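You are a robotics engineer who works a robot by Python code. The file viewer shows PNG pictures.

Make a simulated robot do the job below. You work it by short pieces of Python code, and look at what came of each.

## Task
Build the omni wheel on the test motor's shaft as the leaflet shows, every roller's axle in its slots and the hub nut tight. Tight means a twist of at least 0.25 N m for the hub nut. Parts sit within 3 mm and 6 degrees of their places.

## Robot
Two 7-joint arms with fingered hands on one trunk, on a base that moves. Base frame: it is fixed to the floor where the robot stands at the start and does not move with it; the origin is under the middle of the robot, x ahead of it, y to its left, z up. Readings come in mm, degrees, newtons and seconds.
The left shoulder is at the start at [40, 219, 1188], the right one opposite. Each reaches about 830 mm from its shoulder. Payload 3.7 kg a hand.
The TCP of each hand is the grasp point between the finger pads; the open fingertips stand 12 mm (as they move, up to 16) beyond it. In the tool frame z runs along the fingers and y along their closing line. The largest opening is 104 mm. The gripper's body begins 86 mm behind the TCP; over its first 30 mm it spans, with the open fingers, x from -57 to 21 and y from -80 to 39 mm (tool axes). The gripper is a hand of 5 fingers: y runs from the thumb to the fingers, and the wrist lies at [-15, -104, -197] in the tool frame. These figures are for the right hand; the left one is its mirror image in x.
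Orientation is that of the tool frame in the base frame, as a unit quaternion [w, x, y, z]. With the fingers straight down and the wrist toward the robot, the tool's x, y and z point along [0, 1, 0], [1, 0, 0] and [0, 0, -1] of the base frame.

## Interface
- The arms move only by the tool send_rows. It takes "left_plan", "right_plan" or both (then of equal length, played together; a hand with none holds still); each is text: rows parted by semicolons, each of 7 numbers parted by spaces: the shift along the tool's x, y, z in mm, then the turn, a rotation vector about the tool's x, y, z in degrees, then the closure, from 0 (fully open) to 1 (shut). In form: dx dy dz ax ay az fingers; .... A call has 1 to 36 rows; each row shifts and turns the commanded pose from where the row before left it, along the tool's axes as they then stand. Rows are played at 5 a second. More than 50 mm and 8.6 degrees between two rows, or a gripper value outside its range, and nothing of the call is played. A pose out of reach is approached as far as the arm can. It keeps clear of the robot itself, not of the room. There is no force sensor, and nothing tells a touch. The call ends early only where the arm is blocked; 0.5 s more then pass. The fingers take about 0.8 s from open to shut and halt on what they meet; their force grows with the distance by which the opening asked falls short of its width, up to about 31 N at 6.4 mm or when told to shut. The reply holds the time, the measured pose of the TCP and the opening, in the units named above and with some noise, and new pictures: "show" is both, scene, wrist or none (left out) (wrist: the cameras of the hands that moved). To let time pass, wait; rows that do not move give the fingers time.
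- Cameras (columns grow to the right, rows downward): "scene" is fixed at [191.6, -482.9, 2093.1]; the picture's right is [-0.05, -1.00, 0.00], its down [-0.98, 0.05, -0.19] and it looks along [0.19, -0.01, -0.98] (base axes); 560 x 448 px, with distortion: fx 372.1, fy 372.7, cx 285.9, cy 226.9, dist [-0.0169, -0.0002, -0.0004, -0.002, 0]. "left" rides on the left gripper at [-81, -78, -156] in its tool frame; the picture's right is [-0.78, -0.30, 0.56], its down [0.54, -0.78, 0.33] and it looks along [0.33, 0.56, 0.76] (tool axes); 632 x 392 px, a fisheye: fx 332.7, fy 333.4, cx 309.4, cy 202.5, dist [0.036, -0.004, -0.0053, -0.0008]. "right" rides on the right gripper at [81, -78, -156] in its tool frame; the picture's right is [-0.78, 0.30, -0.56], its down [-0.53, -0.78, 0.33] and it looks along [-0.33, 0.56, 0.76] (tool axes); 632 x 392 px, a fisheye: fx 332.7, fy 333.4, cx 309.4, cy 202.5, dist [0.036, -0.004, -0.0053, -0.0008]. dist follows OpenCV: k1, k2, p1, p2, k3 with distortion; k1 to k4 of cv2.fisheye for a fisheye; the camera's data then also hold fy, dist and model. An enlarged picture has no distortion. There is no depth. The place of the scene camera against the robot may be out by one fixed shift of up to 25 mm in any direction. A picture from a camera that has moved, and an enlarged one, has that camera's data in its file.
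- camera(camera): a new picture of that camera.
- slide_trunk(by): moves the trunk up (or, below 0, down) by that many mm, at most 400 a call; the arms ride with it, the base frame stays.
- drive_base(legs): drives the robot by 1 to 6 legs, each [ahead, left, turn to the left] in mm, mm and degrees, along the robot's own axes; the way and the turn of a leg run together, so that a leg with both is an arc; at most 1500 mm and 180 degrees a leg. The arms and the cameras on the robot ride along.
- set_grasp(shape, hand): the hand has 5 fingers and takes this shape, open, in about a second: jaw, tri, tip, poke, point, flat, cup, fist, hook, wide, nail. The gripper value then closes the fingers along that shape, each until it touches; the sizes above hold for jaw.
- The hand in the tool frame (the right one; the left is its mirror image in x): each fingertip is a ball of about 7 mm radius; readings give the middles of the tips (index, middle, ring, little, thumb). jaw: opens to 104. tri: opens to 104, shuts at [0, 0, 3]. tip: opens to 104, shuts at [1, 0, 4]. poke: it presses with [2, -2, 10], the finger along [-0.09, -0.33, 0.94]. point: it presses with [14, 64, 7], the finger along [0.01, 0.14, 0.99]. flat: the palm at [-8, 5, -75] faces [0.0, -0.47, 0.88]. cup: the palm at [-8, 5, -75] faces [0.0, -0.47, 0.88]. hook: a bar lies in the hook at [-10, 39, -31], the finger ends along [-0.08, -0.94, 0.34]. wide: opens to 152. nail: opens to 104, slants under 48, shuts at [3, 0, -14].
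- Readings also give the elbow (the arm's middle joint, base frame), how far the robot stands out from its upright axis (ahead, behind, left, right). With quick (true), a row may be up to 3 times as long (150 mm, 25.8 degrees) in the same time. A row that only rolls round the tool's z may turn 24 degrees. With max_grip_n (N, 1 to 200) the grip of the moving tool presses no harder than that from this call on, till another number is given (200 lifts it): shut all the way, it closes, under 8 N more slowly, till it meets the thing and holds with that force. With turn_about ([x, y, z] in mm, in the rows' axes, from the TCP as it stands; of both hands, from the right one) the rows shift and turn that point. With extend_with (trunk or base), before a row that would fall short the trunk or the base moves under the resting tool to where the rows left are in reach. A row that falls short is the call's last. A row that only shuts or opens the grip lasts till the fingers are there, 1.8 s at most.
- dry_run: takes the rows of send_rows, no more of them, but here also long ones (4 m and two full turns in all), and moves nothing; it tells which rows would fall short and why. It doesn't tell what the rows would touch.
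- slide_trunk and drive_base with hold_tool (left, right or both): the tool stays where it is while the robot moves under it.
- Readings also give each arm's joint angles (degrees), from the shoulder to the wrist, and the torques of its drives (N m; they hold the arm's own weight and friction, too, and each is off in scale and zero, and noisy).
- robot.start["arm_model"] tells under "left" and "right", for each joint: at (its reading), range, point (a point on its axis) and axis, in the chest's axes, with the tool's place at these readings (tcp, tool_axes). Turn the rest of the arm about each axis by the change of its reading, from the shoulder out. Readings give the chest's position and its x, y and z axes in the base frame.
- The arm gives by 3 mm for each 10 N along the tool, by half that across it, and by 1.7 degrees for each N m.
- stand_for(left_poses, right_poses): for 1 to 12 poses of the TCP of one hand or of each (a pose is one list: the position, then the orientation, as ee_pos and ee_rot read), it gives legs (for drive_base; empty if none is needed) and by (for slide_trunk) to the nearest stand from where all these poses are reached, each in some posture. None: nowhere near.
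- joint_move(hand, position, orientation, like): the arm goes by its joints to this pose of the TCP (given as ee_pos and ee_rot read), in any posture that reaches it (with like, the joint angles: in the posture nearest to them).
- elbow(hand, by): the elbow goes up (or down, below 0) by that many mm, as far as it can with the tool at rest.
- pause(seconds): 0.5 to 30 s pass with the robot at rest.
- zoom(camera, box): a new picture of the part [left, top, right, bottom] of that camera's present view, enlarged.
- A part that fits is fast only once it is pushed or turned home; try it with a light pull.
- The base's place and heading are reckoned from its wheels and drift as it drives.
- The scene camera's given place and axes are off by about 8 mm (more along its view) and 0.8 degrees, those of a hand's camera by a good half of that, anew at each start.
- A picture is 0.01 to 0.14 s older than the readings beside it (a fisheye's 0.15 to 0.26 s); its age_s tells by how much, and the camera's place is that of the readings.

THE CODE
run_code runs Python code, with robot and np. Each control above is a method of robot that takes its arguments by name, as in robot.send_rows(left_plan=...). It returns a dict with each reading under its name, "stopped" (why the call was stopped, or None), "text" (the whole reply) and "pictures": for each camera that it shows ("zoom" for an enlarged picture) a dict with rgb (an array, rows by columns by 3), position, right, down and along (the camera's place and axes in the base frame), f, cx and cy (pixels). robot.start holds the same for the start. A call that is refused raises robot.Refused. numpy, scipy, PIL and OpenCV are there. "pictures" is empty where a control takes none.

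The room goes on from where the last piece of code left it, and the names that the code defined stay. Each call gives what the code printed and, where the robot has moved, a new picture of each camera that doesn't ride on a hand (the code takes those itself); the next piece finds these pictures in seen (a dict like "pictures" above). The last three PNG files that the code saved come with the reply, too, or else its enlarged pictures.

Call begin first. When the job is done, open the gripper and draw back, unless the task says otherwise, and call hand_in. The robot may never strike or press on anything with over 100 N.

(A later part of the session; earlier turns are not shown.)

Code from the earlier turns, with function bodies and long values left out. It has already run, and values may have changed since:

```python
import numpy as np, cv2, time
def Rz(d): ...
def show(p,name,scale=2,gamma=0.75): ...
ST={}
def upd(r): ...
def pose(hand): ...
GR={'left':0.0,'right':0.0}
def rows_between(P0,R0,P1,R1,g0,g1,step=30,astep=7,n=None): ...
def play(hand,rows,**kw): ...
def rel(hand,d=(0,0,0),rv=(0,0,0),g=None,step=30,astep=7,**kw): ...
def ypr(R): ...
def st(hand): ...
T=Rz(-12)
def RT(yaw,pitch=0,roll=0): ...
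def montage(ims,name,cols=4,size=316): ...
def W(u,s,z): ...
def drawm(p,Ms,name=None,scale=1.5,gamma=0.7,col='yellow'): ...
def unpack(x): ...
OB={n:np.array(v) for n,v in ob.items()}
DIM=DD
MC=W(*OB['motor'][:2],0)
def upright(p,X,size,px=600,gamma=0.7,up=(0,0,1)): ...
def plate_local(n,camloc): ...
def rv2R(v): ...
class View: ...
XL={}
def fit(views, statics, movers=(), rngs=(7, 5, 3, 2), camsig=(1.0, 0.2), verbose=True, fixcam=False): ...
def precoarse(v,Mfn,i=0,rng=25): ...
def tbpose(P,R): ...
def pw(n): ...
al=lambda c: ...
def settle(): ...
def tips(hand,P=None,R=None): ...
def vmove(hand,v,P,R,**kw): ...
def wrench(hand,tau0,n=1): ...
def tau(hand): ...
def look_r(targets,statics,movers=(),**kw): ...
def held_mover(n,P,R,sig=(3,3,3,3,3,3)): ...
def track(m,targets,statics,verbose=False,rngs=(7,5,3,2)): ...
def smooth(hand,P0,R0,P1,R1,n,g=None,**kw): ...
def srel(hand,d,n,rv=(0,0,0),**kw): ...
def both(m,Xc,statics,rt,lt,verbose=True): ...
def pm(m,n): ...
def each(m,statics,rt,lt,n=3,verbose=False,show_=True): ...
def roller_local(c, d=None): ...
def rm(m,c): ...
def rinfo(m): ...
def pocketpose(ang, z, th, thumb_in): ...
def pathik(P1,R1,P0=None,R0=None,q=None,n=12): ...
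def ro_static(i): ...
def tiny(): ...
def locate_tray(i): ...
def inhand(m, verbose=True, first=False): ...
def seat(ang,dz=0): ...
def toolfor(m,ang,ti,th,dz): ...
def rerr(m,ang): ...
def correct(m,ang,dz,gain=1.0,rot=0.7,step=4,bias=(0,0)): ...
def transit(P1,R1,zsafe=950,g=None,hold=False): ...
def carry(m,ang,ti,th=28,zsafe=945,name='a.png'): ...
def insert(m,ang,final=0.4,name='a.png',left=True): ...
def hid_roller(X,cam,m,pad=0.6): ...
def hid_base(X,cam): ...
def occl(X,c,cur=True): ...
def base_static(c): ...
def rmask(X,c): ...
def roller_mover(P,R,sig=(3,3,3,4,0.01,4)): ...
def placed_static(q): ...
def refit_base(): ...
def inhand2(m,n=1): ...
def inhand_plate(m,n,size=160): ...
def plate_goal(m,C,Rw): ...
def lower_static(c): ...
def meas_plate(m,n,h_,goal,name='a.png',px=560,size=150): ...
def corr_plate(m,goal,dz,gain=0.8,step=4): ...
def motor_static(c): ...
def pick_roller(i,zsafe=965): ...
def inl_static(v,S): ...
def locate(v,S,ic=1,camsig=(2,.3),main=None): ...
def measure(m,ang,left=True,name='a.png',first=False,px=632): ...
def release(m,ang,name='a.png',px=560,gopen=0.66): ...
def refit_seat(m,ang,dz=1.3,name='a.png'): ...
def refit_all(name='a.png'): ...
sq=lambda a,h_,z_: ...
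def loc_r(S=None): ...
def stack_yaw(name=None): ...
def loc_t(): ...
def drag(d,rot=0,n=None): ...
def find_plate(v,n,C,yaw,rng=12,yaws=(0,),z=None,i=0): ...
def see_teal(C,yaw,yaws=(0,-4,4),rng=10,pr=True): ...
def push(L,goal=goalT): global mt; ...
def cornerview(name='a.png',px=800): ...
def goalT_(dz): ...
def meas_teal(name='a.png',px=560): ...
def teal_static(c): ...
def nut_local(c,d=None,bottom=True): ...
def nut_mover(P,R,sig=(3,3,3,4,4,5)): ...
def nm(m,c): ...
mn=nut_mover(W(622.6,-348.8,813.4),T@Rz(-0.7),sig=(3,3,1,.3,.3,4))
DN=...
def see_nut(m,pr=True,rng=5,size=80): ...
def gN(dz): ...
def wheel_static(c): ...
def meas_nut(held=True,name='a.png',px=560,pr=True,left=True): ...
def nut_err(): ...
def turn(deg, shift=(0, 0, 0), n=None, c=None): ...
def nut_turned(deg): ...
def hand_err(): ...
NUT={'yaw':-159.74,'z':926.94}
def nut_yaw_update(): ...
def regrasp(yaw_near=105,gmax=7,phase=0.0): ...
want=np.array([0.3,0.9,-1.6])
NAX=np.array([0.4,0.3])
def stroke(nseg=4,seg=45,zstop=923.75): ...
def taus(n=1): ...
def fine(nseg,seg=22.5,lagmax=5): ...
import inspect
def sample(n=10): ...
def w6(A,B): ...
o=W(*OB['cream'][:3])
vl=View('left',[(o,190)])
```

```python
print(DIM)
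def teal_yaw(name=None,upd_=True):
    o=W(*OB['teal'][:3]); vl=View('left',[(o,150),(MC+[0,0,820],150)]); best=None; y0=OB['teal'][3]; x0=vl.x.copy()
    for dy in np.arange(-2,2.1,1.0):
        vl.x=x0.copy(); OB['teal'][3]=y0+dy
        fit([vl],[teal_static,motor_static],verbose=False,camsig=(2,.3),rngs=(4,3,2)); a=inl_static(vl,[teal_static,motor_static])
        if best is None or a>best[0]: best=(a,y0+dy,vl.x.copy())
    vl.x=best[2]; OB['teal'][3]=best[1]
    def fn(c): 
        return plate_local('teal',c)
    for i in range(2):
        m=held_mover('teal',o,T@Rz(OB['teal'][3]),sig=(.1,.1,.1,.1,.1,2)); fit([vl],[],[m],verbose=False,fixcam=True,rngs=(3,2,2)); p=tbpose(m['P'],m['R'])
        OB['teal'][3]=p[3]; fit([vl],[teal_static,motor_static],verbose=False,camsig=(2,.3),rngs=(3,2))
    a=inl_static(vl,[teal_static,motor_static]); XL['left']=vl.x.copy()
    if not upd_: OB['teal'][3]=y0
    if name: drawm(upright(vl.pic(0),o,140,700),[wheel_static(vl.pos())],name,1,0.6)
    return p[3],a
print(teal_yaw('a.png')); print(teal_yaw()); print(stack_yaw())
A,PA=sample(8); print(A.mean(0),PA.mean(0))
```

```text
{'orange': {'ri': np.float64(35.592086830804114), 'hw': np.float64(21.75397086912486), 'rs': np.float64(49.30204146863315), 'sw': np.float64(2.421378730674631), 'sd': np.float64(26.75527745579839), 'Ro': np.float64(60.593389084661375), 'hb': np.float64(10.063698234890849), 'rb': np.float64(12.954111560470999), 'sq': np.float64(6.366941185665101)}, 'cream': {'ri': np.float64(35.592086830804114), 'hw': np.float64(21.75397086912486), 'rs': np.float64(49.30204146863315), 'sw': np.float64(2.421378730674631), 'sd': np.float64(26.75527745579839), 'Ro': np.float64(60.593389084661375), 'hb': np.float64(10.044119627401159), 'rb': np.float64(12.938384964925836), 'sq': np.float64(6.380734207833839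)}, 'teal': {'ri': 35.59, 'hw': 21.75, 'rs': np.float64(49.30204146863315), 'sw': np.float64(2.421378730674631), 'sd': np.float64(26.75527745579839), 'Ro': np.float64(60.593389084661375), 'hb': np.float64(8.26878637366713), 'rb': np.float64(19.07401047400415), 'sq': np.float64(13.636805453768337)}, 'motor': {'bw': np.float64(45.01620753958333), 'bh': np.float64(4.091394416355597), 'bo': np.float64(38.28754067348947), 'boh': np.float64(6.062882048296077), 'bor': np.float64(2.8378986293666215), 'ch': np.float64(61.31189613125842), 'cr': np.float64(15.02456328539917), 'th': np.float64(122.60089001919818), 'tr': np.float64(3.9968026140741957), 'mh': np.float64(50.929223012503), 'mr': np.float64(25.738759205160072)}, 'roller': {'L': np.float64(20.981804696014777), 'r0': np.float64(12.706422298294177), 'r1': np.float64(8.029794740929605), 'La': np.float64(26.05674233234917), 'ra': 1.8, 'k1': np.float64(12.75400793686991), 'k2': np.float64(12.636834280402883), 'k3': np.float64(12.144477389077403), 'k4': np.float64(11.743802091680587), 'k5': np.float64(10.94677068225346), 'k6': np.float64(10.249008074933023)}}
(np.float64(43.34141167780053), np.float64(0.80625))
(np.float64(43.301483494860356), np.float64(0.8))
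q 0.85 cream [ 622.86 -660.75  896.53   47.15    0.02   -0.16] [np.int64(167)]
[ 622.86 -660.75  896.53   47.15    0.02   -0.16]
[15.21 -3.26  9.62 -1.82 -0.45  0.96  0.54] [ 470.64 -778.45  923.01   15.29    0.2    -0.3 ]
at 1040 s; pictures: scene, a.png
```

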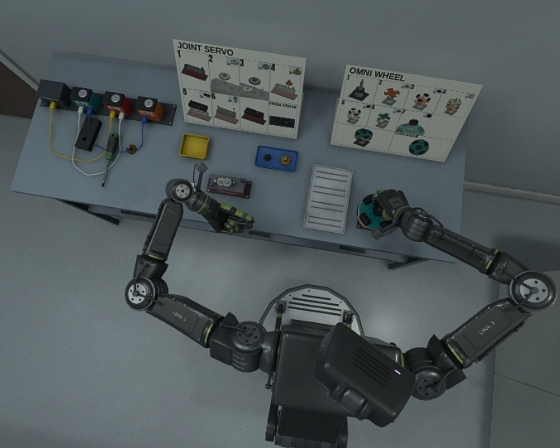

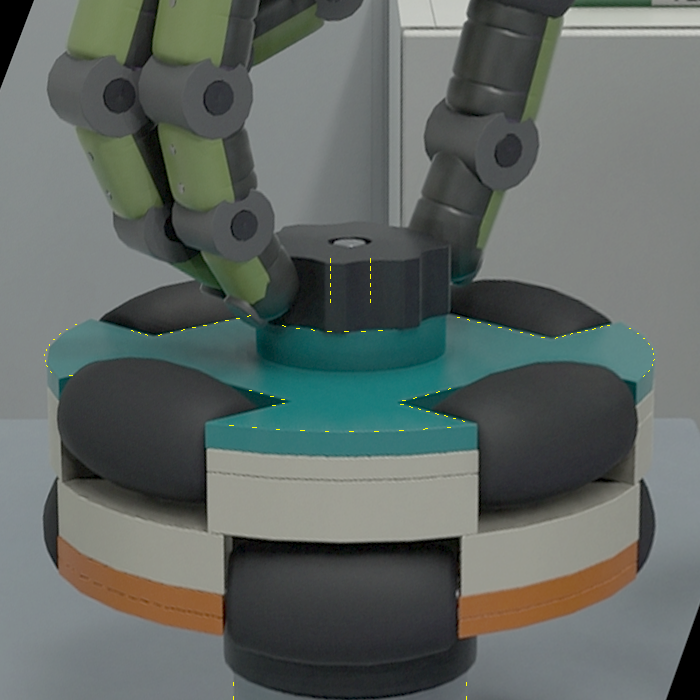

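```python
def fine2(nseg,seg=12,lagmax=20,ns=3):
    for i in range(nseg):
        y0=tbpose(mn['P'],mn['R'])[3]
        r=turn(seg,0.5*hand_err()); settle()
        if r['stopped']: print('stopped',r['stopped']); return False
        ty=teal_yaw()
        nut_turned(seg*0.7); vr=meas_nut(held=False,name='a.png',pr=False,px=450); p=tbpose(mn['P'],mn['R']); d=(y0-p[3]+90)%360-90; NUT['yaw']-=d
        hy=ypr(mn['tool'][1])[0]; lag=(p[3]-12-hy+15)%45-15; A,PA=sample(ns)
        print('  t',ST['time_s'],'w',ST['right_width'],'hand %.1f/%.1f teal %.1f turned %.1f total %.0f lag %.1f z %.2f'%(hy,PA[:,3].mean(),ty[0],d,NUT['yaw'],lag,p[2]),'in tool',mn['rel'][0],A.mean(0))
        if lag>lagmax or ST['right_width']<25: return False
    return True
fine2(3,seg=12)
```

```text
t 1043.2 w 27.9 hand 3.4/3.4 teal 42.0 turned 13.4 total -1503 lag 10.7 z 922.79 in tool [ 1.69  0.55 -1.2 ] [15.22 -3.16  9.49 -2.32 -0.63  0.78  0.58]
  t 1046.1 w 28.0 hand -8.3/-8.3 teal 41.6 turned 12.0 total -1515 lag 10.4 z 922.77 in tool [ 1.98  0.5  -1.4 ] [15.79 -3.87 10.62 -2.84 -0.91  1.11  0.67]
  t 1049.0 w 29.0 hand -20.6/-20.7 teal 41.1 turned 7.0 total -1522 lag 15.6 z 922.74 in tool [-1.02  0.49 -1.57] [15.97  0.21  7.2  -2.84 -0.77 -0.68  0.27]
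at 1049 s; pictures: scene, a.png
```

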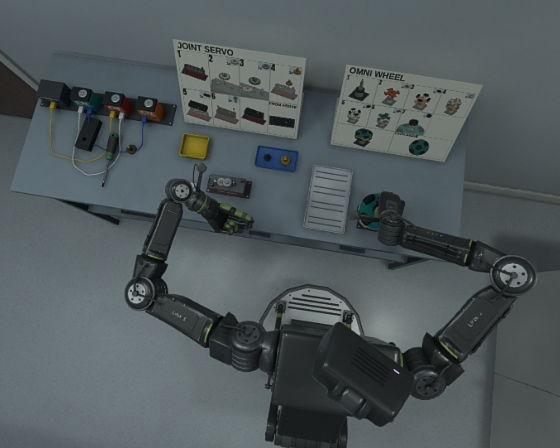

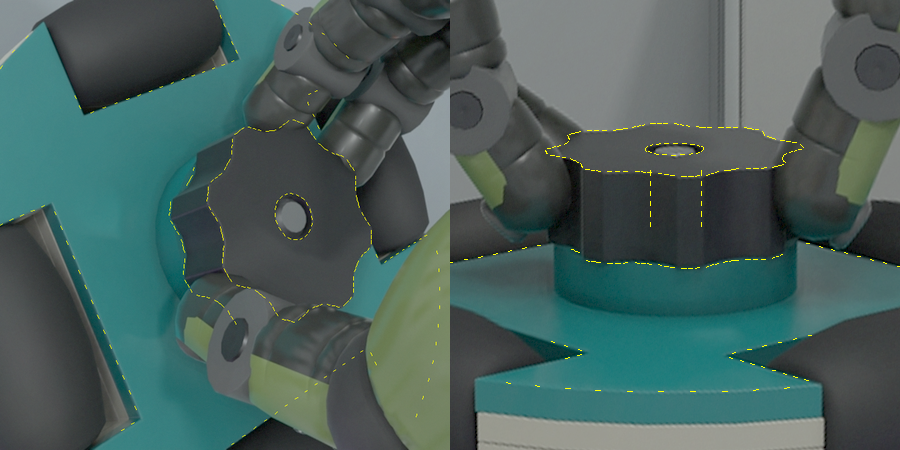

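```python
A3,PA3=sample(8)
play('right',[[0]*6+[g] for g in (0.72,0.66,0.6,0.53,0.5)]); settle()
B3,PB3=sample(8); print(PA3.mean(0),PB3.mean(0)); w6(A3,B3)
print(teal_yaw())
vr=meas_nut(held=False)
turn(-24); turn(12); settle()
B2,PB2=sample(8); print(PB2.mean(0),B2.mean(0))
A2=np.array([15.79,-3.87,10.62,-2.84,-0.91,1.11,0.67])+(B2-B2.mean(0))*1.6
w6(A2,B2)
```

```text
[ 470.74 -774.46  922.81  -21.29   -0.14   -0.41] [ 470.7  -774.99  922.1   -21.09   -0.15   -0.38]
dtau [-1.21  0.53 -2.24 -0.18  0.07 -0.62 -0.15] F by hand [ 0.59 -3.01 -3.87] M by hand [-0.07 -0.04  0.04] sd Mz 0.062
(np.float64(41.886854751295324), np.float64(0.8316831683168316))
t 1059.5 w 51.0 q 0.65 nut [  0.46  -0.34 922.1  -81.38  -0.63   0.46] 261 | q 0.80 [  0.21   0.05 922.69 -81.29  -0.07   0.22] [248, 214] in tool [-1.41  0.23 -2.68]
[ 469.7  -776.7   921.7    -8.76    0.16   -0.01] [16.57 -0.88  8.69 -2.05 -0.79 -0.06  0.21]
dtau [-0.78 -2.99  1.93 -0.79 -0.12  1.17  0.46] F by hand [ 5.33  7.22 -2.25] M by hand [-0.24  0.17 -0.42] sd Mz 0.056
at 1066 s; pictures: scene, a.png
```

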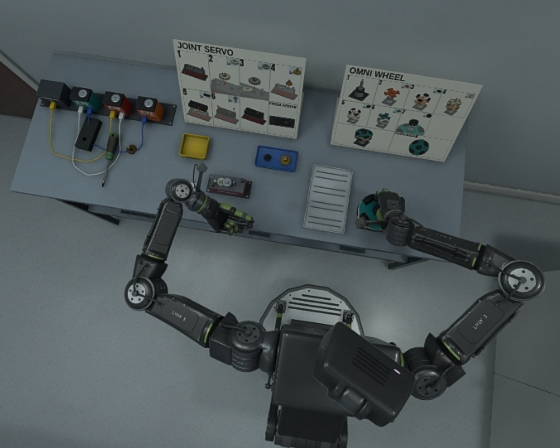

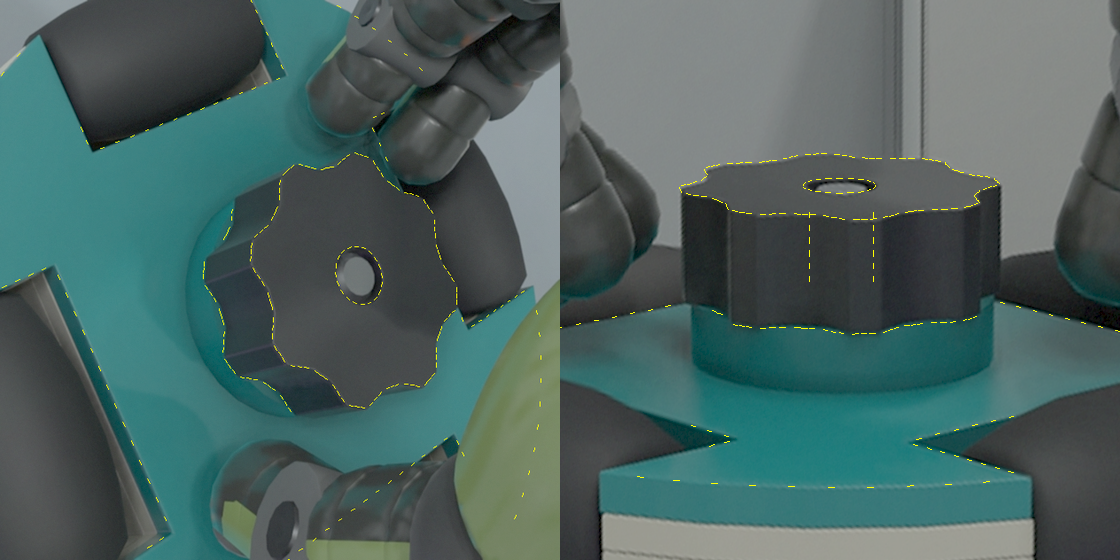

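```python
print(want,NAX)
want=np.array([1.8,0.7,-1.3])
def rows_turn(deg,shift,c):
    P0,R0=pose('right'); n=int(np.ceil(abs(deg)/8)); rows=[]; R=R0.copy(); dR=rv2R([0,0,deg/n])
    for i in range(n):
        rows.append(list(c-dR@c+R.T@np.array(shift,float)/n)+[0,0,deg/n]); R=R@dR
    return rows
def inv_rows(rows): return [list(-rv2R(r[3:6]).T@np.array(r[:3]))+[-a for a in r[3:6]] for r in rows[::-1]]
def pl(rows,**k): return play('right',[list(r)+[GR['right']] for r in rows],**k)
CC=np.array([1.8,0.7,0])
def prep(yaw_near=50,phase=-10,nseg=6,seg=12):
    vr=meas_nut(held=False,name=None,pr=False,left=False)
    y=tbpose(mn['P'],mn['R'])[3]-12+phase; y1=y+45*np.round((yaw_near-y)/45); y0=ypr(mn['tool'][1])[0]
    turn(-(y1-y0),n=int(np.ceil(abs(y1-y0)/14)),c=CC); settle()
    for i in range(3):
        vr=meas_nut(held=False,name=None,pr=False,left=(i>=1)); Pt,Rt=mn['tool']; e=hand_err(); R1=RT(y1)
        if i>=1 and np.linalg.norm(e)<0.6: break
        play('right',rows_between(Pt,Rt,Pt+e*[.9,.9,1],R1,GR['right'],GR['right'])); settle()
    pre=rows_turn(-6,[0,0,0],CC); pl(pre+inv_rows(pre)); settle()
    D=[dict(rows=[],S=sample(4))]
    vr=meas_nut(held=False,name=None,pr=False,left=True); print('start',ypr(mn['tool'][1]),mn['rel'][0])
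    for i in range(nseg):
        rows=rows_turn(seg,0.6*hand_err(),CC); pl(rows); settle(); S=sample(4)
        vr=meas_nut(held=False,name=None,pr=False,left=True); print(i,ypr(mn['tool'][1]),mn['rel'][0],S[0].mean(0))
        D.append(dict(rows=rows,S=S))
    back=inv_rows(sum([d['rows'] for d in D],[])); pl(back+pre+inv_rows(pre)); settle()
    vr=meas_nut(held=False,name='a.png',pr=True,left=True); print('back',sample(2)[1].mean(0),D[0]['S'][1].mean(0))
    return D
D=prep()
```

```text
[ 0.3  0.9 -1.6] [0.4 0.3]
start [31.47  0.1   0.2 ] [ 1.64  0.84 -1.68]
0 [19.55  0.1   0.11] [ 1.61 -0.35 -1.49] [16.58 -1.84  9.49 -1.96 -0.6   0.47  0.22]
1 [ 7.62  0.34 -0.31] [ 1.85 -0.01 -1.29] [16.54 -1.29  9.3  -2.06 -0.69  0.24  0.17]
2 [-4.48  0.1  -0.15] [ 1.78  0.24 -1.1 ] [16.5  -1.19  8.93 -1.77 -0.81  0.01  0.21]
3 [-16.37  -0.11  -0.21] [ 1.59 -0.38 -1.34] [16.71 -0.66  8.61 -1.9  -0.82 -0.11  0.2 ]
4 [-28.37   0.03  -0.3 ] [ 1.59 -0.13 -2.03] [17.02 -0.29  8.44 -2.19 -0.81 -0.3   0.2 ]
5 [-40.24   0.19  -0.33] [ 1.42  0.12 -0.75] [17.52  0.44  8.21 -2.17 -0.82 -0.43  0.19]
t 1099.3 w 51.1 q 0.75 nut [  0.69   0.1  922.03 -81.5   -0.01   0.47] 266 | q 0.80 [  0.19   0.15 922.71 -81.38   0.21   0.14] [248, 208] in tool [ 1.54  0.2  -1.64]
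back [ 471.95 -779.2   923.15   31.43   -0.06   -0.1 ] [ 472.1  -778.57  923.6    31.59    0.01    0.26]
at 1100 s; pictures: scene, a.png
```

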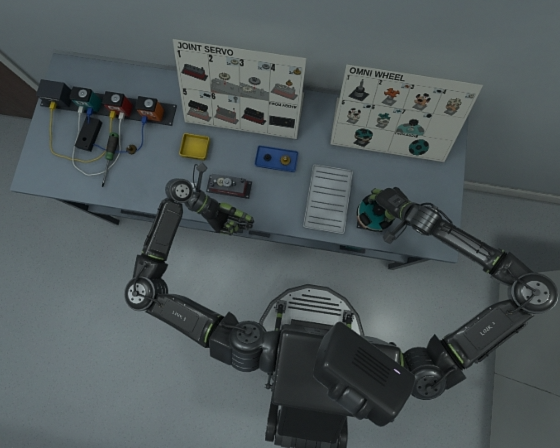

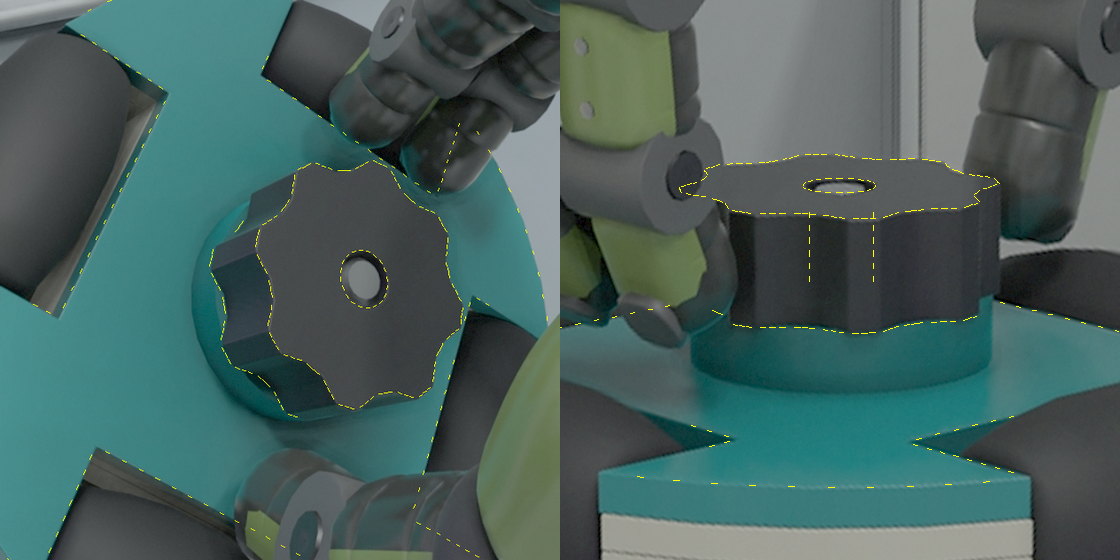

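```python
def loaded(D,i0,i1,ns=4):
    for i in range(i0,i1):
        y0=tbpose(mn['P'],mn['R'])[3]
        r=pl(D[i]['rows']); settle()
        if r['stopped']: print('stopped',r['stopped']); return
        A,PA=sample(ns); B,PB=D[i]['S']
        ty=teal_yaw(); nut_turned(8); vr=meas_nut(held=False,name='a.png',pr=False,px=450); p=tbpose(mn['P'],mn['R']); d=(y0-p[3]+90)%360-90; NUT['yaw']-=d
        hy=ypr(mn['tool'][1])[0]; lag=(p[3]-12-hy+15)%45-15
        print(i,'w',ST['right_width'],'hand %.1f windup %.2f teal %.1f turned %.1f total %.0f lag %.1f z %.2f'%(hy,PA[:,3].mean()-PB[:,3].mean(),ty[0],d,NUT['yaw'],lag,p[2]),'in tool',mn['rel'][0]); M=w6(A,B)
        if lag>20 or M[2]<-0.7: return
NUT['yaw']=-1519.4
play('right',[[0]*6+[g] for g in (0.58,0.63,0.68,0.8,1.0)],max_grip_n=31); settle()
A,PA=sample(4); w6(A,D[0]['S'][0]); vr=meas_nut(held=False,name=None)
loaded(D,1,4)
```

```text
dtau [-0.07 -0.94  0.55  0.11  0.    0.25 -0.  ] F by hand [ 0.94  1.56 -0.17] M by hand [-0.08  0.02  0.02] sd Mz 0.06
t 1104.9 w 29.7 q 0.69 nut [  0.7    0.11 922.06 -81.44   0.01   0.49] 242 | q 0.83 [  0.16   0.13 922.77 -81.5    0.2    0.09] [226, 167] in tool [ 1.77  0.61 -1.41]
1 w 26.6 hand 20.2 windup 0.51 teal 41.3 turned 2.0 total -1521 lag 19.3 z 922.78 in tool [ 1.49  0.29 -1.39]
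dtau [ 0.36  1.08 -0.07 -1.3  -0.06 -0.04  0.25] F by hand [ 1.92 -0.83 -0.06] M by hand [ 0.14  0.03 -0.27] sd Mz 0.072
2 w 26.5 hand 7.6 windup 0.56 teal 41.1 turned 2.7 total -1524 lag 29.2 z 922.75 in tool [ 8.24  0.6  -1.86]
dtau [-0.2  -3.16  2.3   1.08  0.41  1.34  0.52] F by hand [ 1.71  7.82 -0.48] M by hand [-0.01  0.   -0.29] sd Mz 0.089
at 1112 s; pictures: scene, a.png
```

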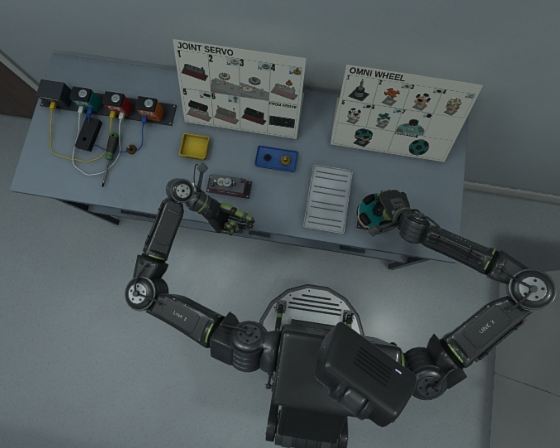

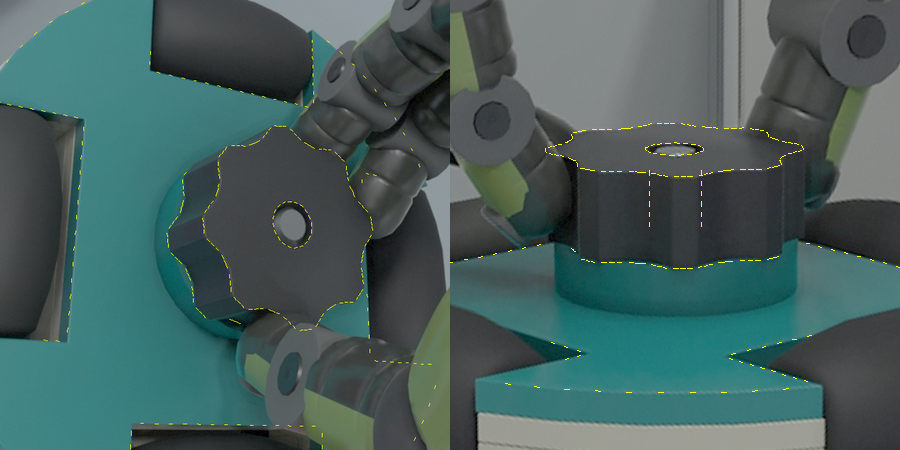

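```python
print(st('right'), D[2]['S'][1].mean(0))
settle()
vr=View('right',[(mn['P']-[0,0,7],110)]); vl=View('left',[(mn['P']-[0,0,0],120)])
ims=[drawm(vr.pic(0),[],None,1,0.55),drawm(upright(vl.pic(0),mn['P'],120,700),[],None,1,0.55)]
A,PA=sample(6)
play('right',[[0]*6+[g] for g in (0.74,0.68,0.62,0.56,0.5)]); settle()
B,PB=sample(6); print(PA.mean(0),PB.mean(0)); w6(A,B)
montage(ims,'b.png',2,700)
print(teal_yaw()); vr=meas_nut(held=False,name=None)
```

```text
right P [ 470.9 -784.8  922. ] ypr [ 7.7   0.11 -0.4 ] w 26.5 q [116, 40, -123, 115, 66, -49, 68] t 1111.8
None [ 471.   -778.7   922.9     7.62    0.26   -0.23]
[ 470.9  -784.5   922.07    7.62    0.15   -0.44] [ 471.2  -779.47  922.4     7.63    0.32   -0.13]
dtau [-0.58 -4.68  3.36  1.8   0.49  2.05  0.42] F by hand [ 2.33 11.47 -0.65] M by hand [-0.26  0.09 -0.18] sd Mz 0.061
(np.float64(41.169401310384266), np.float64(0.8415841584158416))
t 1120.7 w 51.2 q 0.60 nut [  0.48  -0.14 922.19 -85.94  -0.17   0.55] 255 | q 0.78 [  0.09   0.06 922.72 -85.86   0.08   0.14] [253, 238] in tool [ 1.85 -0.37 -1.24]
at 1121 s; pictures: scene, b.png
```

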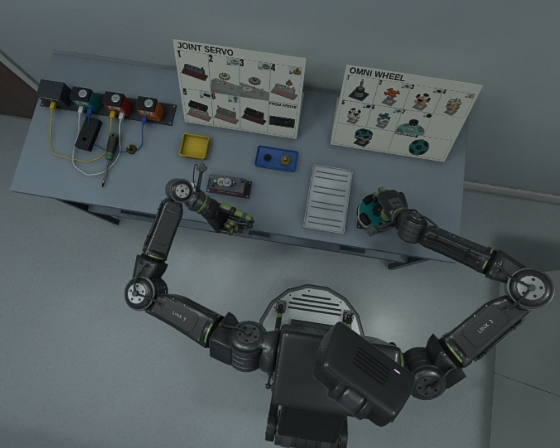

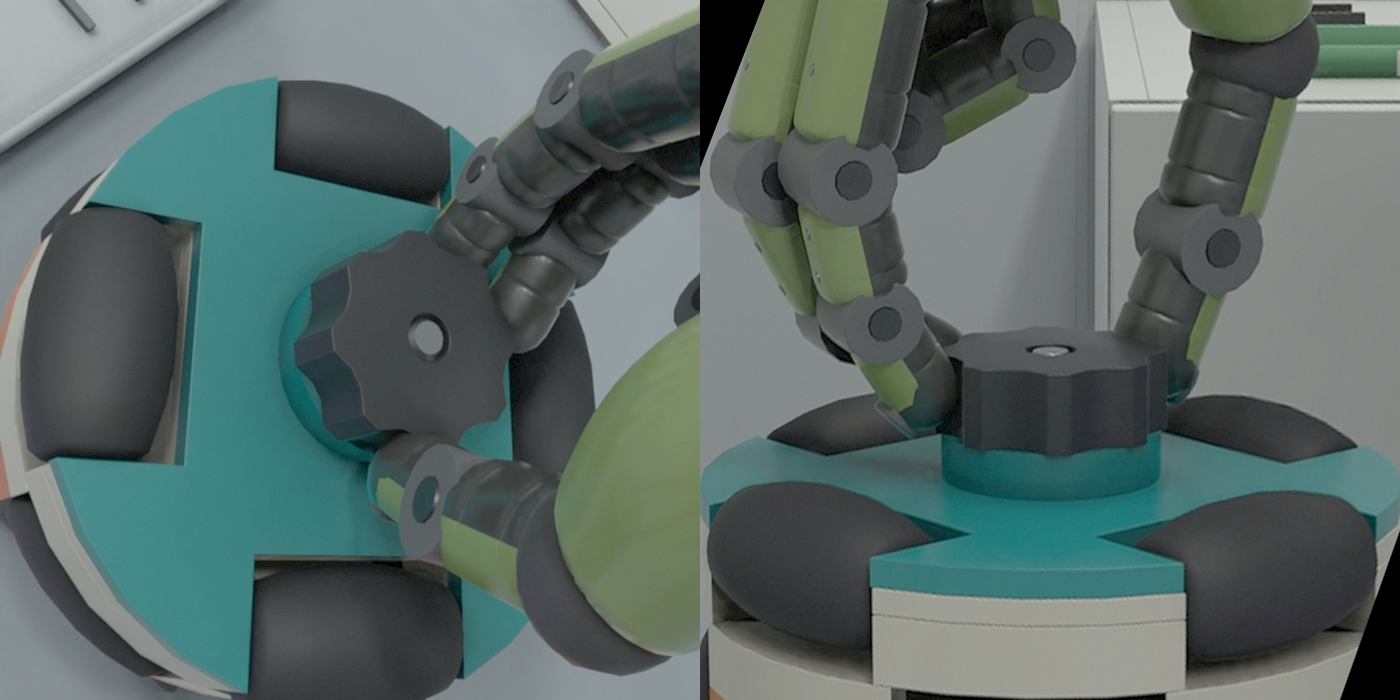

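```python
print({k:v for k,v in ST.items() if k.startswith('right') and k!='right_joint angles'})
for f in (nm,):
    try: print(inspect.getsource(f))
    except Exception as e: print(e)
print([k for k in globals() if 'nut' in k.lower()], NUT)
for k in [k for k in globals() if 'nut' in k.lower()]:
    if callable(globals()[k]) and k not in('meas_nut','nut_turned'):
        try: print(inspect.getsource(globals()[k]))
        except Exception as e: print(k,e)
tiny()
```

```text
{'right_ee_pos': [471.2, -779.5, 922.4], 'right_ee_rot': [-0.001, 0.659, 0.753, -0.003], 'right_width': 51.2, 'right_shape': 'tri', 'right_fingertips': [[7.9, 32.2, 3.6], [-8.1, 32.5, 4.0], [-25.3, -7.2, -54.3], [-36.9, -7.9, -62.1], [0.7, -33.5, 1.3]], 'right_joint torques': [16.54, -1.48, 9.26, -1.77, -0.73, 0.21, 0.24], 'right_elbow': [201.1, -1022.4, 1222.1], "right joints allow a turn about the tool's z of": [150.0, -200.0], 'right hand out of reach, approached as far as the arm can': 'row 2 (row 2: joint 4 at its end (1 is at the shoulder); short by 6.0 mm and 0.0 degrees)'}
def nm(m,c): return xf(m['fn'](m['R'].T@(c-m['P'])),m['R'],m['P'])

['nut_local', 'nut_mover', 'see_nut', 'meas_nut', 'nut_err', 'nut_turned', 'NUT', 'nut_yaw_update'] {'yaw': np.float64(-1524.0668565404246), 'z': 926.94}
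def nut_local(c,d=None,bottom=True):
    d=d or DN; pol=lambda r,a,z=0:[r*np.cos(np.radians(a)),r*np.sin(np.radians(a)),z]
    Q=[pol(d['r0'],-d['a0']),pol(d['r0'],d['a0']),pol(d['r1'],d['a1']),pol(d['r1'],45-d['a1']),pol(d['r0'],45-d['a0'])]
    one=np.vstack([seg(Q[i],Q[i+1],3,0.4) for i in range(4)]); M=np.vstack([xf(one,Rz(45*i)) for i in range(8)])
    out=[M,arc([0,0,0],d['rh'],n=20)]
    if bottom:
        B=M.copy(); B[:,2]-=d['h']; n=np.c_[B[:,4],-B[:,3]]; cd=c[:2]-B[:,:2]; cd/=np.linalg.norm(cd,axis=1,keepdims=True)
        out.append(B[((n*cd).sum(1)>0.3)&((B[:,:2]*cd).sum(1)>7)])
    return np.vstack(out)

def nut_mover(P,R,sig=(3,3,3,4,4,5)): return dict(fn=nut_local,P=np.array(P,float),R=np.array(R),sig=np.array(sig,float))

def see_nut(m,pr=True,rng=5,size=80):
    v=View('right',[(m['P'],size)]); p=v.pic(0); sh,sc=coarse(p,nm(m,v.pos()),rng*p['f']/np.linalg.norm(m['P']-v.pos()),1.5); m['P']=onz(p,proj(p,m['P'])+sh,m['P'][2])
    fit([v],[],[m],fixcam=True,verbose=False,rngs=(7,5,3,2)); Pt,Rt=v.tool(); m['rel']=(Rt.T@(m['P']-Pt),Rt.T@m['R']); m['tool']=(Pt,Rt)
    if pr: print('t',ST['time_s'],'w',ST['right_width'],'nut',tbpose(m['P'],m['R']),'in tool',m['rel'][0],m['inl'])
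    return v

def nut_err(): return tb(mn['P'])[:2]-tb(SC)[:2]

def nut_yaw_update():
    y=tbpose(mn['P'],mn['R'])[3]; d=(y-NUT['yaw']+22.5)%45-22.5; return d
at 1121 s; pictures: t.png
```

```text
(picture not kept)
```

```python
print(DN)
d=DN; pol=lambda r,a:[r*np.cos(np.radians(a)),r*np.sin(np.radians(a))]
poly=np.array([pol(r,a+45*i) for i in range(8) for r,a in ((d['r0'],-d['a0']),(d['r0'],d['a0']),(d['r1'],d['a1']),(d['r1'],45-d['a1']))])
dense=np.vstack([np.linspace(poly[i],poly[(i+1)%len(poly)],20,endpoint=False) for i in range(len(poly))])
def contact(lag,x,side,cx=0):
    # nut in the tool frame (z down): hand has gone 'lag' clockwise (= + about tool z) past the nut
    a=np.radians(-lag); Q=dense@np.array([[np.cos(a),np.sin(a)],[-np.sin(a),np.cos(a)]])+[cx,0]
    m=(abs(Q[:,0]-x)<7)&(Q[:,1]*side>0); y=Q[m,1]*side+np.sqrt(49-(Q[m,0]-x)**2); k=y.argmax(); c=Q[m][k]; n=(c-[x,side*y[k]])/7
    r=c-[cx,0]; return y[k],(r[0]*n[1]-r[1]*n[0]),n[0]
print(mn['rel'][1].round(2), tbpose(mn['P'],mn['R'])[3]-12-ypr(mn['tool'][1])[0])
for lag in range(-22,24,3):
    print(lag,[tuple(np.round(contact(lag,x,s,0.3),1)) for x,s in ((7.9,1),(-8.1,1),(0.7,-1))].__repr__().replace('np.float64',''))
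tiny()
```

```text
{'r0': np.float64(20.016270900979922), 'a0': np.float64(5.588190587320089), 'r1': np.float64(17.581987684260117), 'a1': np.float64(16.695881415996904), 'rh': np.float64(4.520980301208649), 'h': np.float64(14.147263296397616)}
[[-0.96 -0.26 -0.  ]
 [-0.26  0.96 -0.01]
 [ 0.01 -0.01 -1.  ]] -105.34877138590261
-22 [((25.9), (-1.4), (-0.2)), ((25.6), (-1.6), (0.4)), ((24.6), (9.6), (0.4))]
-19 [((25.7), (-5.3), (-0.1)), ((25.6), (-0.4), (0.3)), ((25.2), (11.4), (0.4))]
-16 [((25.4), (-8.9), (0.1)), ((25.6), (0.8), (0.3)), ((25.9), (12.3), (0.5))]
-13 [((24.8), (-12.1), (0.2)), ((25.7), (0.6), (0.3)), ((26.5), (8.6), (0.3))]
-10 [((24.2), (-11.5), (0.2)), ((25.6), (-3.5), (0.4)), ((26.9), (4.8), (0.2))]
-7 [((23.6), (-10.1), (0.1)), ((25.3), (-7.7), (0.6)), ((27.0), (0.8), (0.0))]
-4 [((23.3), (0.2), (-0.3)), ((24.6), (-12.0), (0.7)), ((27.0), (-1.8), (-0.1))]
-1 [((23.9), (11.3), (-0.7)), ((23.6), (-11.2), (0.7)), ((26.9), (0.2), (-0.0))]
2 [((24.8), (12.2), (-0.7)), ((23.0), (-0.1), (0.3)), ((27.0), (1.4), (0.0))]
5 [((25.5), (8.0), (-0.6)), ((23.3), (10.1), (-0.1)), ((27.0), (-0.4), (-0.0))]
8 [((25.8), (3.8), (-0.4)), ((23.9), (11.6), (-0.1)), ((26.9), (-4.4), (-0.2))]
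11 [((25.9), (-0.3), (-0.3)), ((24.5), (12.2), (-0.2)), ((26.5), (-8.3), (-0.3))]
14 [((25.9), (-1.3), (-0.2)), ((25.1), (9.1), (-0.0)), ((26.0), (-12.0), (-0.5))]
17 [((25.8), (-0.1), (-0.3)), ((25.5), (5.6), (0.1)), ((25.2), (-11.2), (-0.5))]
20 [((25.9), (1.9), (-0.3)), ((25.7), (1.7), (0.2)), ((24.6), (-10.2), (-0.4))]
23 [((25.9), (-1.4), (-0.2)), ((25.6), (-1.6), (0.4)), ((24.6), (9.6), (0.4))]
at 1121 s; pictures: t.png
```

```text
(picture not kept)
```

```python
rel('right',[0,0,35]); 
r=robot.set_grasp(shape='tip',hand='right'); upd(r); GR['right']=0.0
print(ST['right_fingertips'])
play('right',[[0]*6+[g] for g in (0.2,0.4,0.5,0.5)]); settle(); print(ST['right_width'],ST['right_fingertips'])
play('right',[[0]*6+[g] for g in (0.6,0.68,0.68)]); settle(); print(ST['right_width'],ST['right_fingertips'])
play('right',[[0]*6+[g] for g in (0.6,0.5,0.5)]); settle(); print(ST['right_width'],ST['right_fingertips'])
vl=View('left',[(mn['P']+[0,0,30],180)]); drawm(upright(vl.pic(0),mn['P']+[0,0,30],180,700),[],'a.png',1,0.55)
```

```text
[[0.2, 59.4, 1.7], [-8.6, -4.0, -45.5], [-25.3, -7.2, -54.3], [-36.9, -7.9, -62.1], [-0.3, -60.1, 2.2]]
50.4 [[0.0, 33.0, 3.3], [-9.1, -4.5, -47.0], [-25.6, -6.5, -56.2], [-35.7, -8.0, -62.1], [-0.8, -33.9, 2.7]]
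35.2 [[-0.3, 23.9, 3.5], [-9.1, -4.5, -47.0], [-25.5, -7.1, -54.7], [-37.2, -8.8, -62.1], [0.0, -25.3, 3.4]]
51.1 [[0.3, 32.4, 3.8], [-9.1, -4.5, -47.0], [-25.5, -7.1, -54.7], [-37.2, -8.8, -62.1], [-0.3, -34.3, 3.6]]
at 1130 s; pictures: scene, a.png
```

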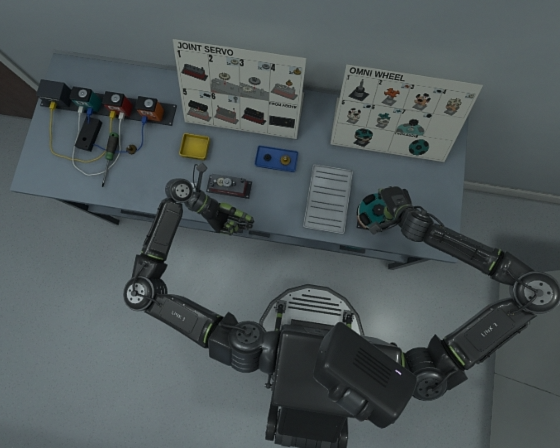

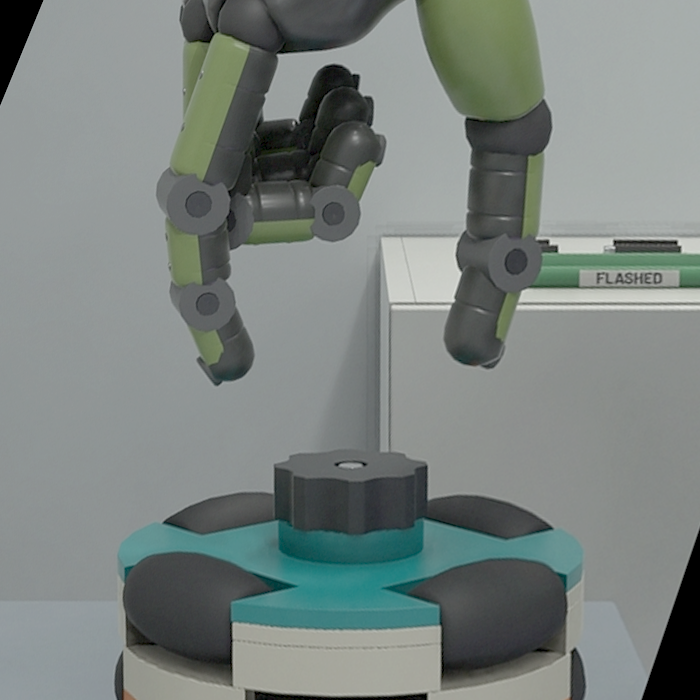

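```python
want=np.array([0.0,-0.6,-2.3]); CC=np.array([0.0,-0.6,0])
rel('right',[0,0,-33],step=12); settle()
D=prep(yaw_near=55,phase=-22.5,nseg=7,seg=12)
```

```text
start [59.79 -0.18  0.13] [ 0.5  -0.98 -2.66]
0 [47.68  0.15  0.28] [-0.53 -0.68 -2.12] [17.03 -1.29 10.19 -1.6  -0.27  0.73  0.2 ]
1 [35.43  0.09  0.07] [ 1.09 -1.57 -2.89] [16.83 -1.71  9.7  -1.76 -0.39  0.7   0.2 ]
2 [23.41  0.25  0.09] [ 0.44 -1.66 -1.93] [16.72 -1.6   9.55 -1.83 -0.54  0.52  0.23]
3 [11.73  0.02  0.01] [-0.15 -1.3  -2.16] [16.59 -1.64  9.31 -1.85 -0.65  0.31  0.2 ]
4 [-0.44  0.15 -0.03] [ 0.44 -1.17 -2.3 ] [16.67 -0.92  9.08 -1.98 -0.75  0.07  0.18]
5 [-12.21   0.17  -0.07] [ 0.56 -1.8  -2.2 ] [16.8  -0.76  8.8  -1.89 -0.8  -0.12  0.19]
6 [-24.46   0.35  -0.19] [-0.05 -1.03 -2.81] [17.22  0.    8.44 -2.06 -0.82 -0.26  0.21]
t 1166.1 w 51.2 q 0.69 nut [  0.81   0.37 921.83 -85.76   0.45   0.66] 264 | q 0.82 [  0.24   0.12 922.66 -85.73   0.06   0.17] [247, 137] in tool [ 0.36 -0.54 -2.41]
back [ 470.7  -776.5   921.3    60.2     0.12    0.44] [ 471.9  -776.6   920.4    59.87   -0.16    0.28]
at 1167 s; pictures: scene, a.png
```

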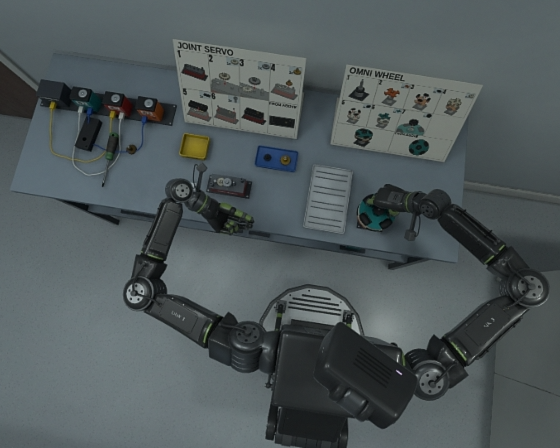

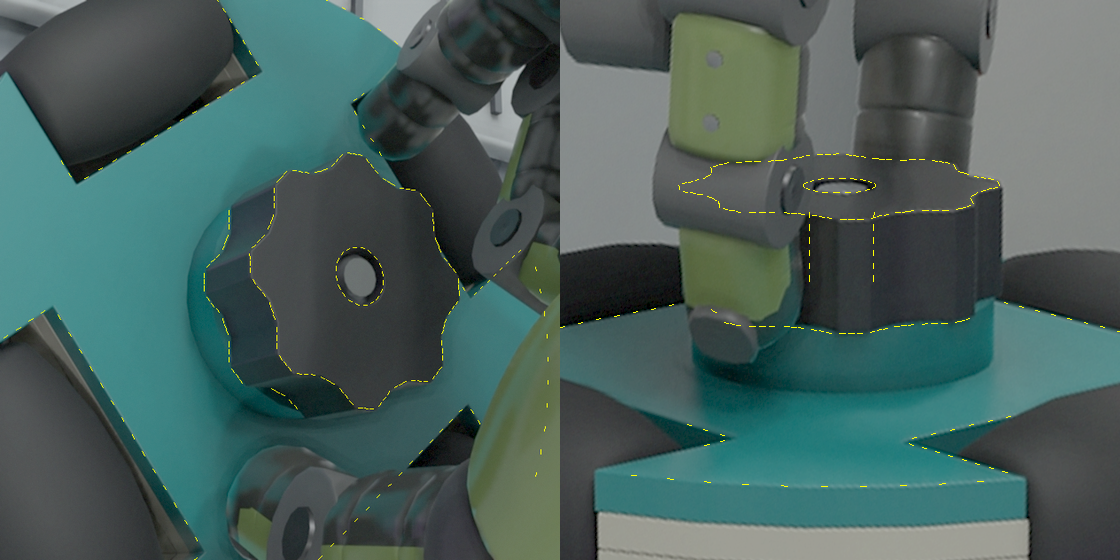

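```python
def loaded(D,i0,i1,ns=2,lag0=22.5,lagmax=20,mmax=0.6):
    for i in range(i0,i1):
        y0=tbpose(mn['P'],mn['R'])[3]
        r=pl(D[i]['rows']); A=[tau('right')]; PA=[np.r_[pose('right')[0],ypr(pose('right')[1])]]
        if r['stopped']: print('stopped',r['stopped']); return
        A1,PA1=sample(ns); A=np.vstack([A,A1]); PA=np.vstack([PA,PA1]); B,PB=D[i]['S']
        ty=teal_yaw(); nut_turned(7); vr=meas_nut(held=False,name='a.png',pr=False,px=450); p=tbpose(mn['P'],mn['R']); d=(y0-p[3]+90)%360-90; NUT['yaw']-=d
        hy=ypr(mn['tool'][1])[0]; lag=(p[3]-12-hy-lag0+10)%45-10
        print(i,'w',ST['right_width'],'hand %.1f windup %s teal %.1f turned %.1f total %.0f lag %.1f z %.2f'%(hy,(PA[:,3]-PB[:,3].mean()).round(2),ty[0],d,NUT['yaw'],lag,p[2]),'in tool',mn['rel'][0],'tips',ST['right_fingertips'][0],ST['right_fingertips'][4]); M=w6(A,B)
        if lag>lagmax or M[2]<-mmax: return
play('right',[[0]*6+[g] for g in (0.58,0.63,0.68,0.8,1.0)],max_grip_n=31); settle()
A,PA=sample(4); w6(A,D[0]['S'][0]); vr=meas_nut(held=False,name=None); print(ST['right_fingertips'])
loaded(D,1,3)
```

```text
dtau [-0.28  0.05  0.03 -0.26 -0.06  0.18  0.01] F by hand [ 1.    0.28 -0.69] M by hand [ 0.04  0.   -0.02] sd Mz 0.056
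t 1171.4 w 31.0 q 0.70 nut [  0.8    0.34 921.88 -85.82   0.54   0.68] 244 | q 0.79 [  0.23   0.08 922.72 -85.64   0.34   0.12] [229, 159] in tool [-0.1  -0.31 -2.17]
[[0.0, 22.2, 2.8], [-8.9, -3.6, -57.9], [-25.1, -4.6, -64.6], [-36.7, -6.1, -70.1], [-0.5, -22.7, 1.3]]
1 w 30.1 hand 48.4 windup [0.28 0.39 0.54] teal 41.2 turned 0.4 total -1525 lag 11.0 z 922.72 in tool [-1.   -0.24 -2.06] tips [2.1, 23.0, 3.2] [-4.3, -22.9, 1.7]
dtau [ 0.41  1.7  -0.13 -1.39 -0.31  0.11  0.08] F by hand [ 1.83 -1.93  0.09] M by hand [ 0.03 -0.   -0.21] sd Mz 0.067
2 w 29.5 hand 36.8 windup [1.18 1.13 1.13] teal 40.9 turned 3.6 total -1528 lag 19.0 z 922.75 in tool [-1.06 -0.98 -2.14] tips [3.5, 21.4, 2.9] [-6.4, -22.4, 2.5]
dtau [ 0.67  0.64 -0.71 -2.09 -0.25  0.01  0.3 ] F by hand [ 3.65 -1.17 -1.62] M by hand [ 0.03  0.03 -0.48] sd Mz 0.071
at 1175 s; pictures: scene, a.png
```

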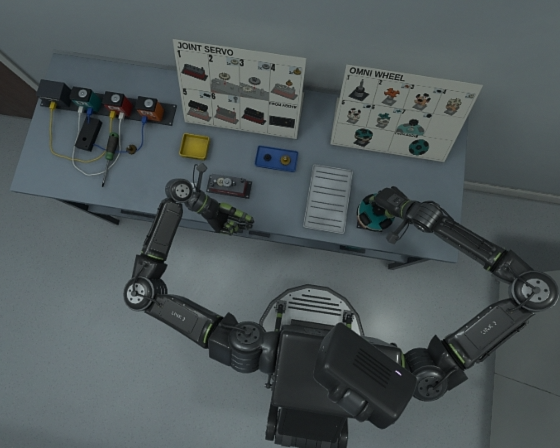

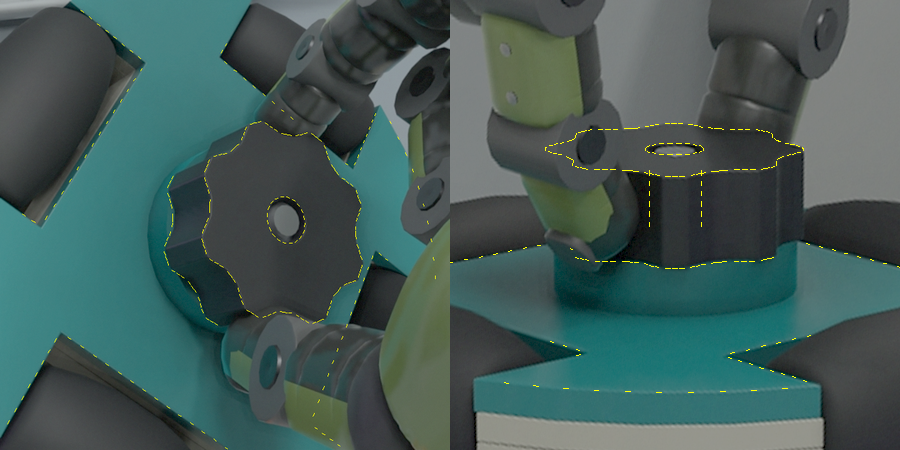

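```python
loaded(D,3,4,lagmax=30,mmax=0.8)
```

```text
3 w 26.1 hand 23.1 windup [ 0.67 -0.32 -0.57] teal 41.4 turned 3.4 total -1532 lag 29.3 z 922.75 in tool [ 9.49 -1.24 -2.58] tips [0.7, 18.6, 3.3] [-3.3, -20.4, 0.7]
dtau [-1.6  -5.9   2.63  4.34  1.21  1.91  0.37] F by hand [-1.57 11.83 -1.7 ] M by hand [-0.01 -0.    0.09] sd Mz 0.107
at 1177 s; pictures: scene, a.png
```

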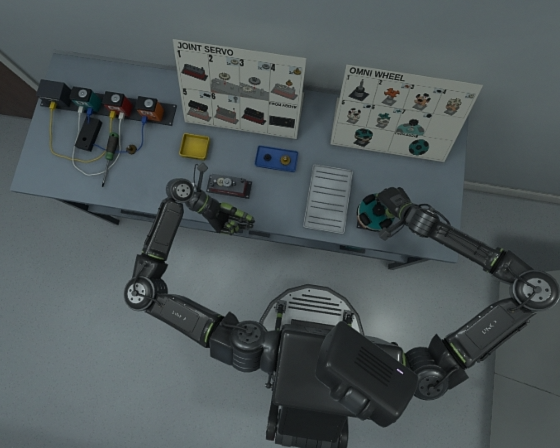

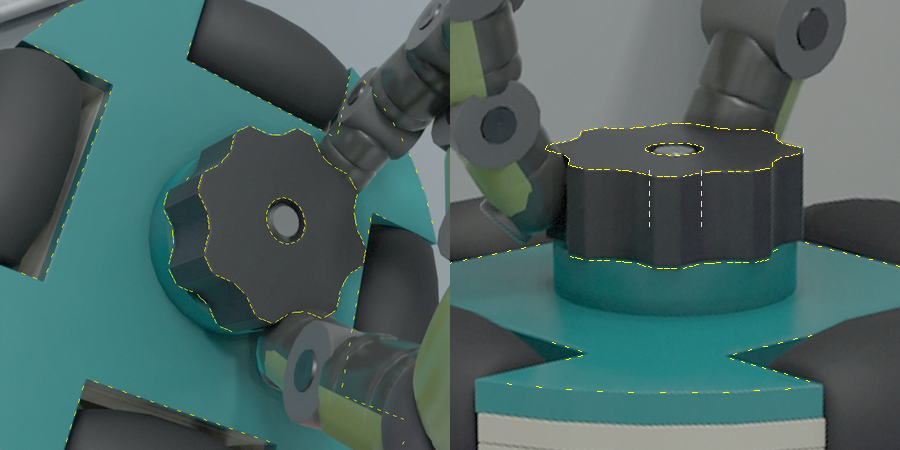

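```python
play('right',[[0]*6+[g] for g in (0.76,0.70,0.64,0.57,0.5)]); settle()
print(teal_yaw()); vr=meas_nut(held=False)
rel('right',[0,0,45],step=15); settle(); print(st('right')); print(teal_yaw('b.png'))
```

```text
(np.float64(41.57541796473414), np.float64(0.7218543046357616))
t 1179.2 w 52.4 q 0.71 nut [  0.61  -0.05 922.02 -93.05  -0.15   0.44] 268 | q 0.72 [  0.11   0.05 922.66 -93.     0.2    0.07] [250, 211] in tool [ 0.41 -1.59 -2.14]
right P [ 471.5 -776.4  967. ] ypr [23.83  0.22  0.13] w 52.4 q [120, 43, -120, 111, 85, -42, 38] t 1180.7
None
(np.float64(41.342841891567154), np.float64(0.8745874587458746))
at 1181 s; pictures: scene, a.png, b.png
```

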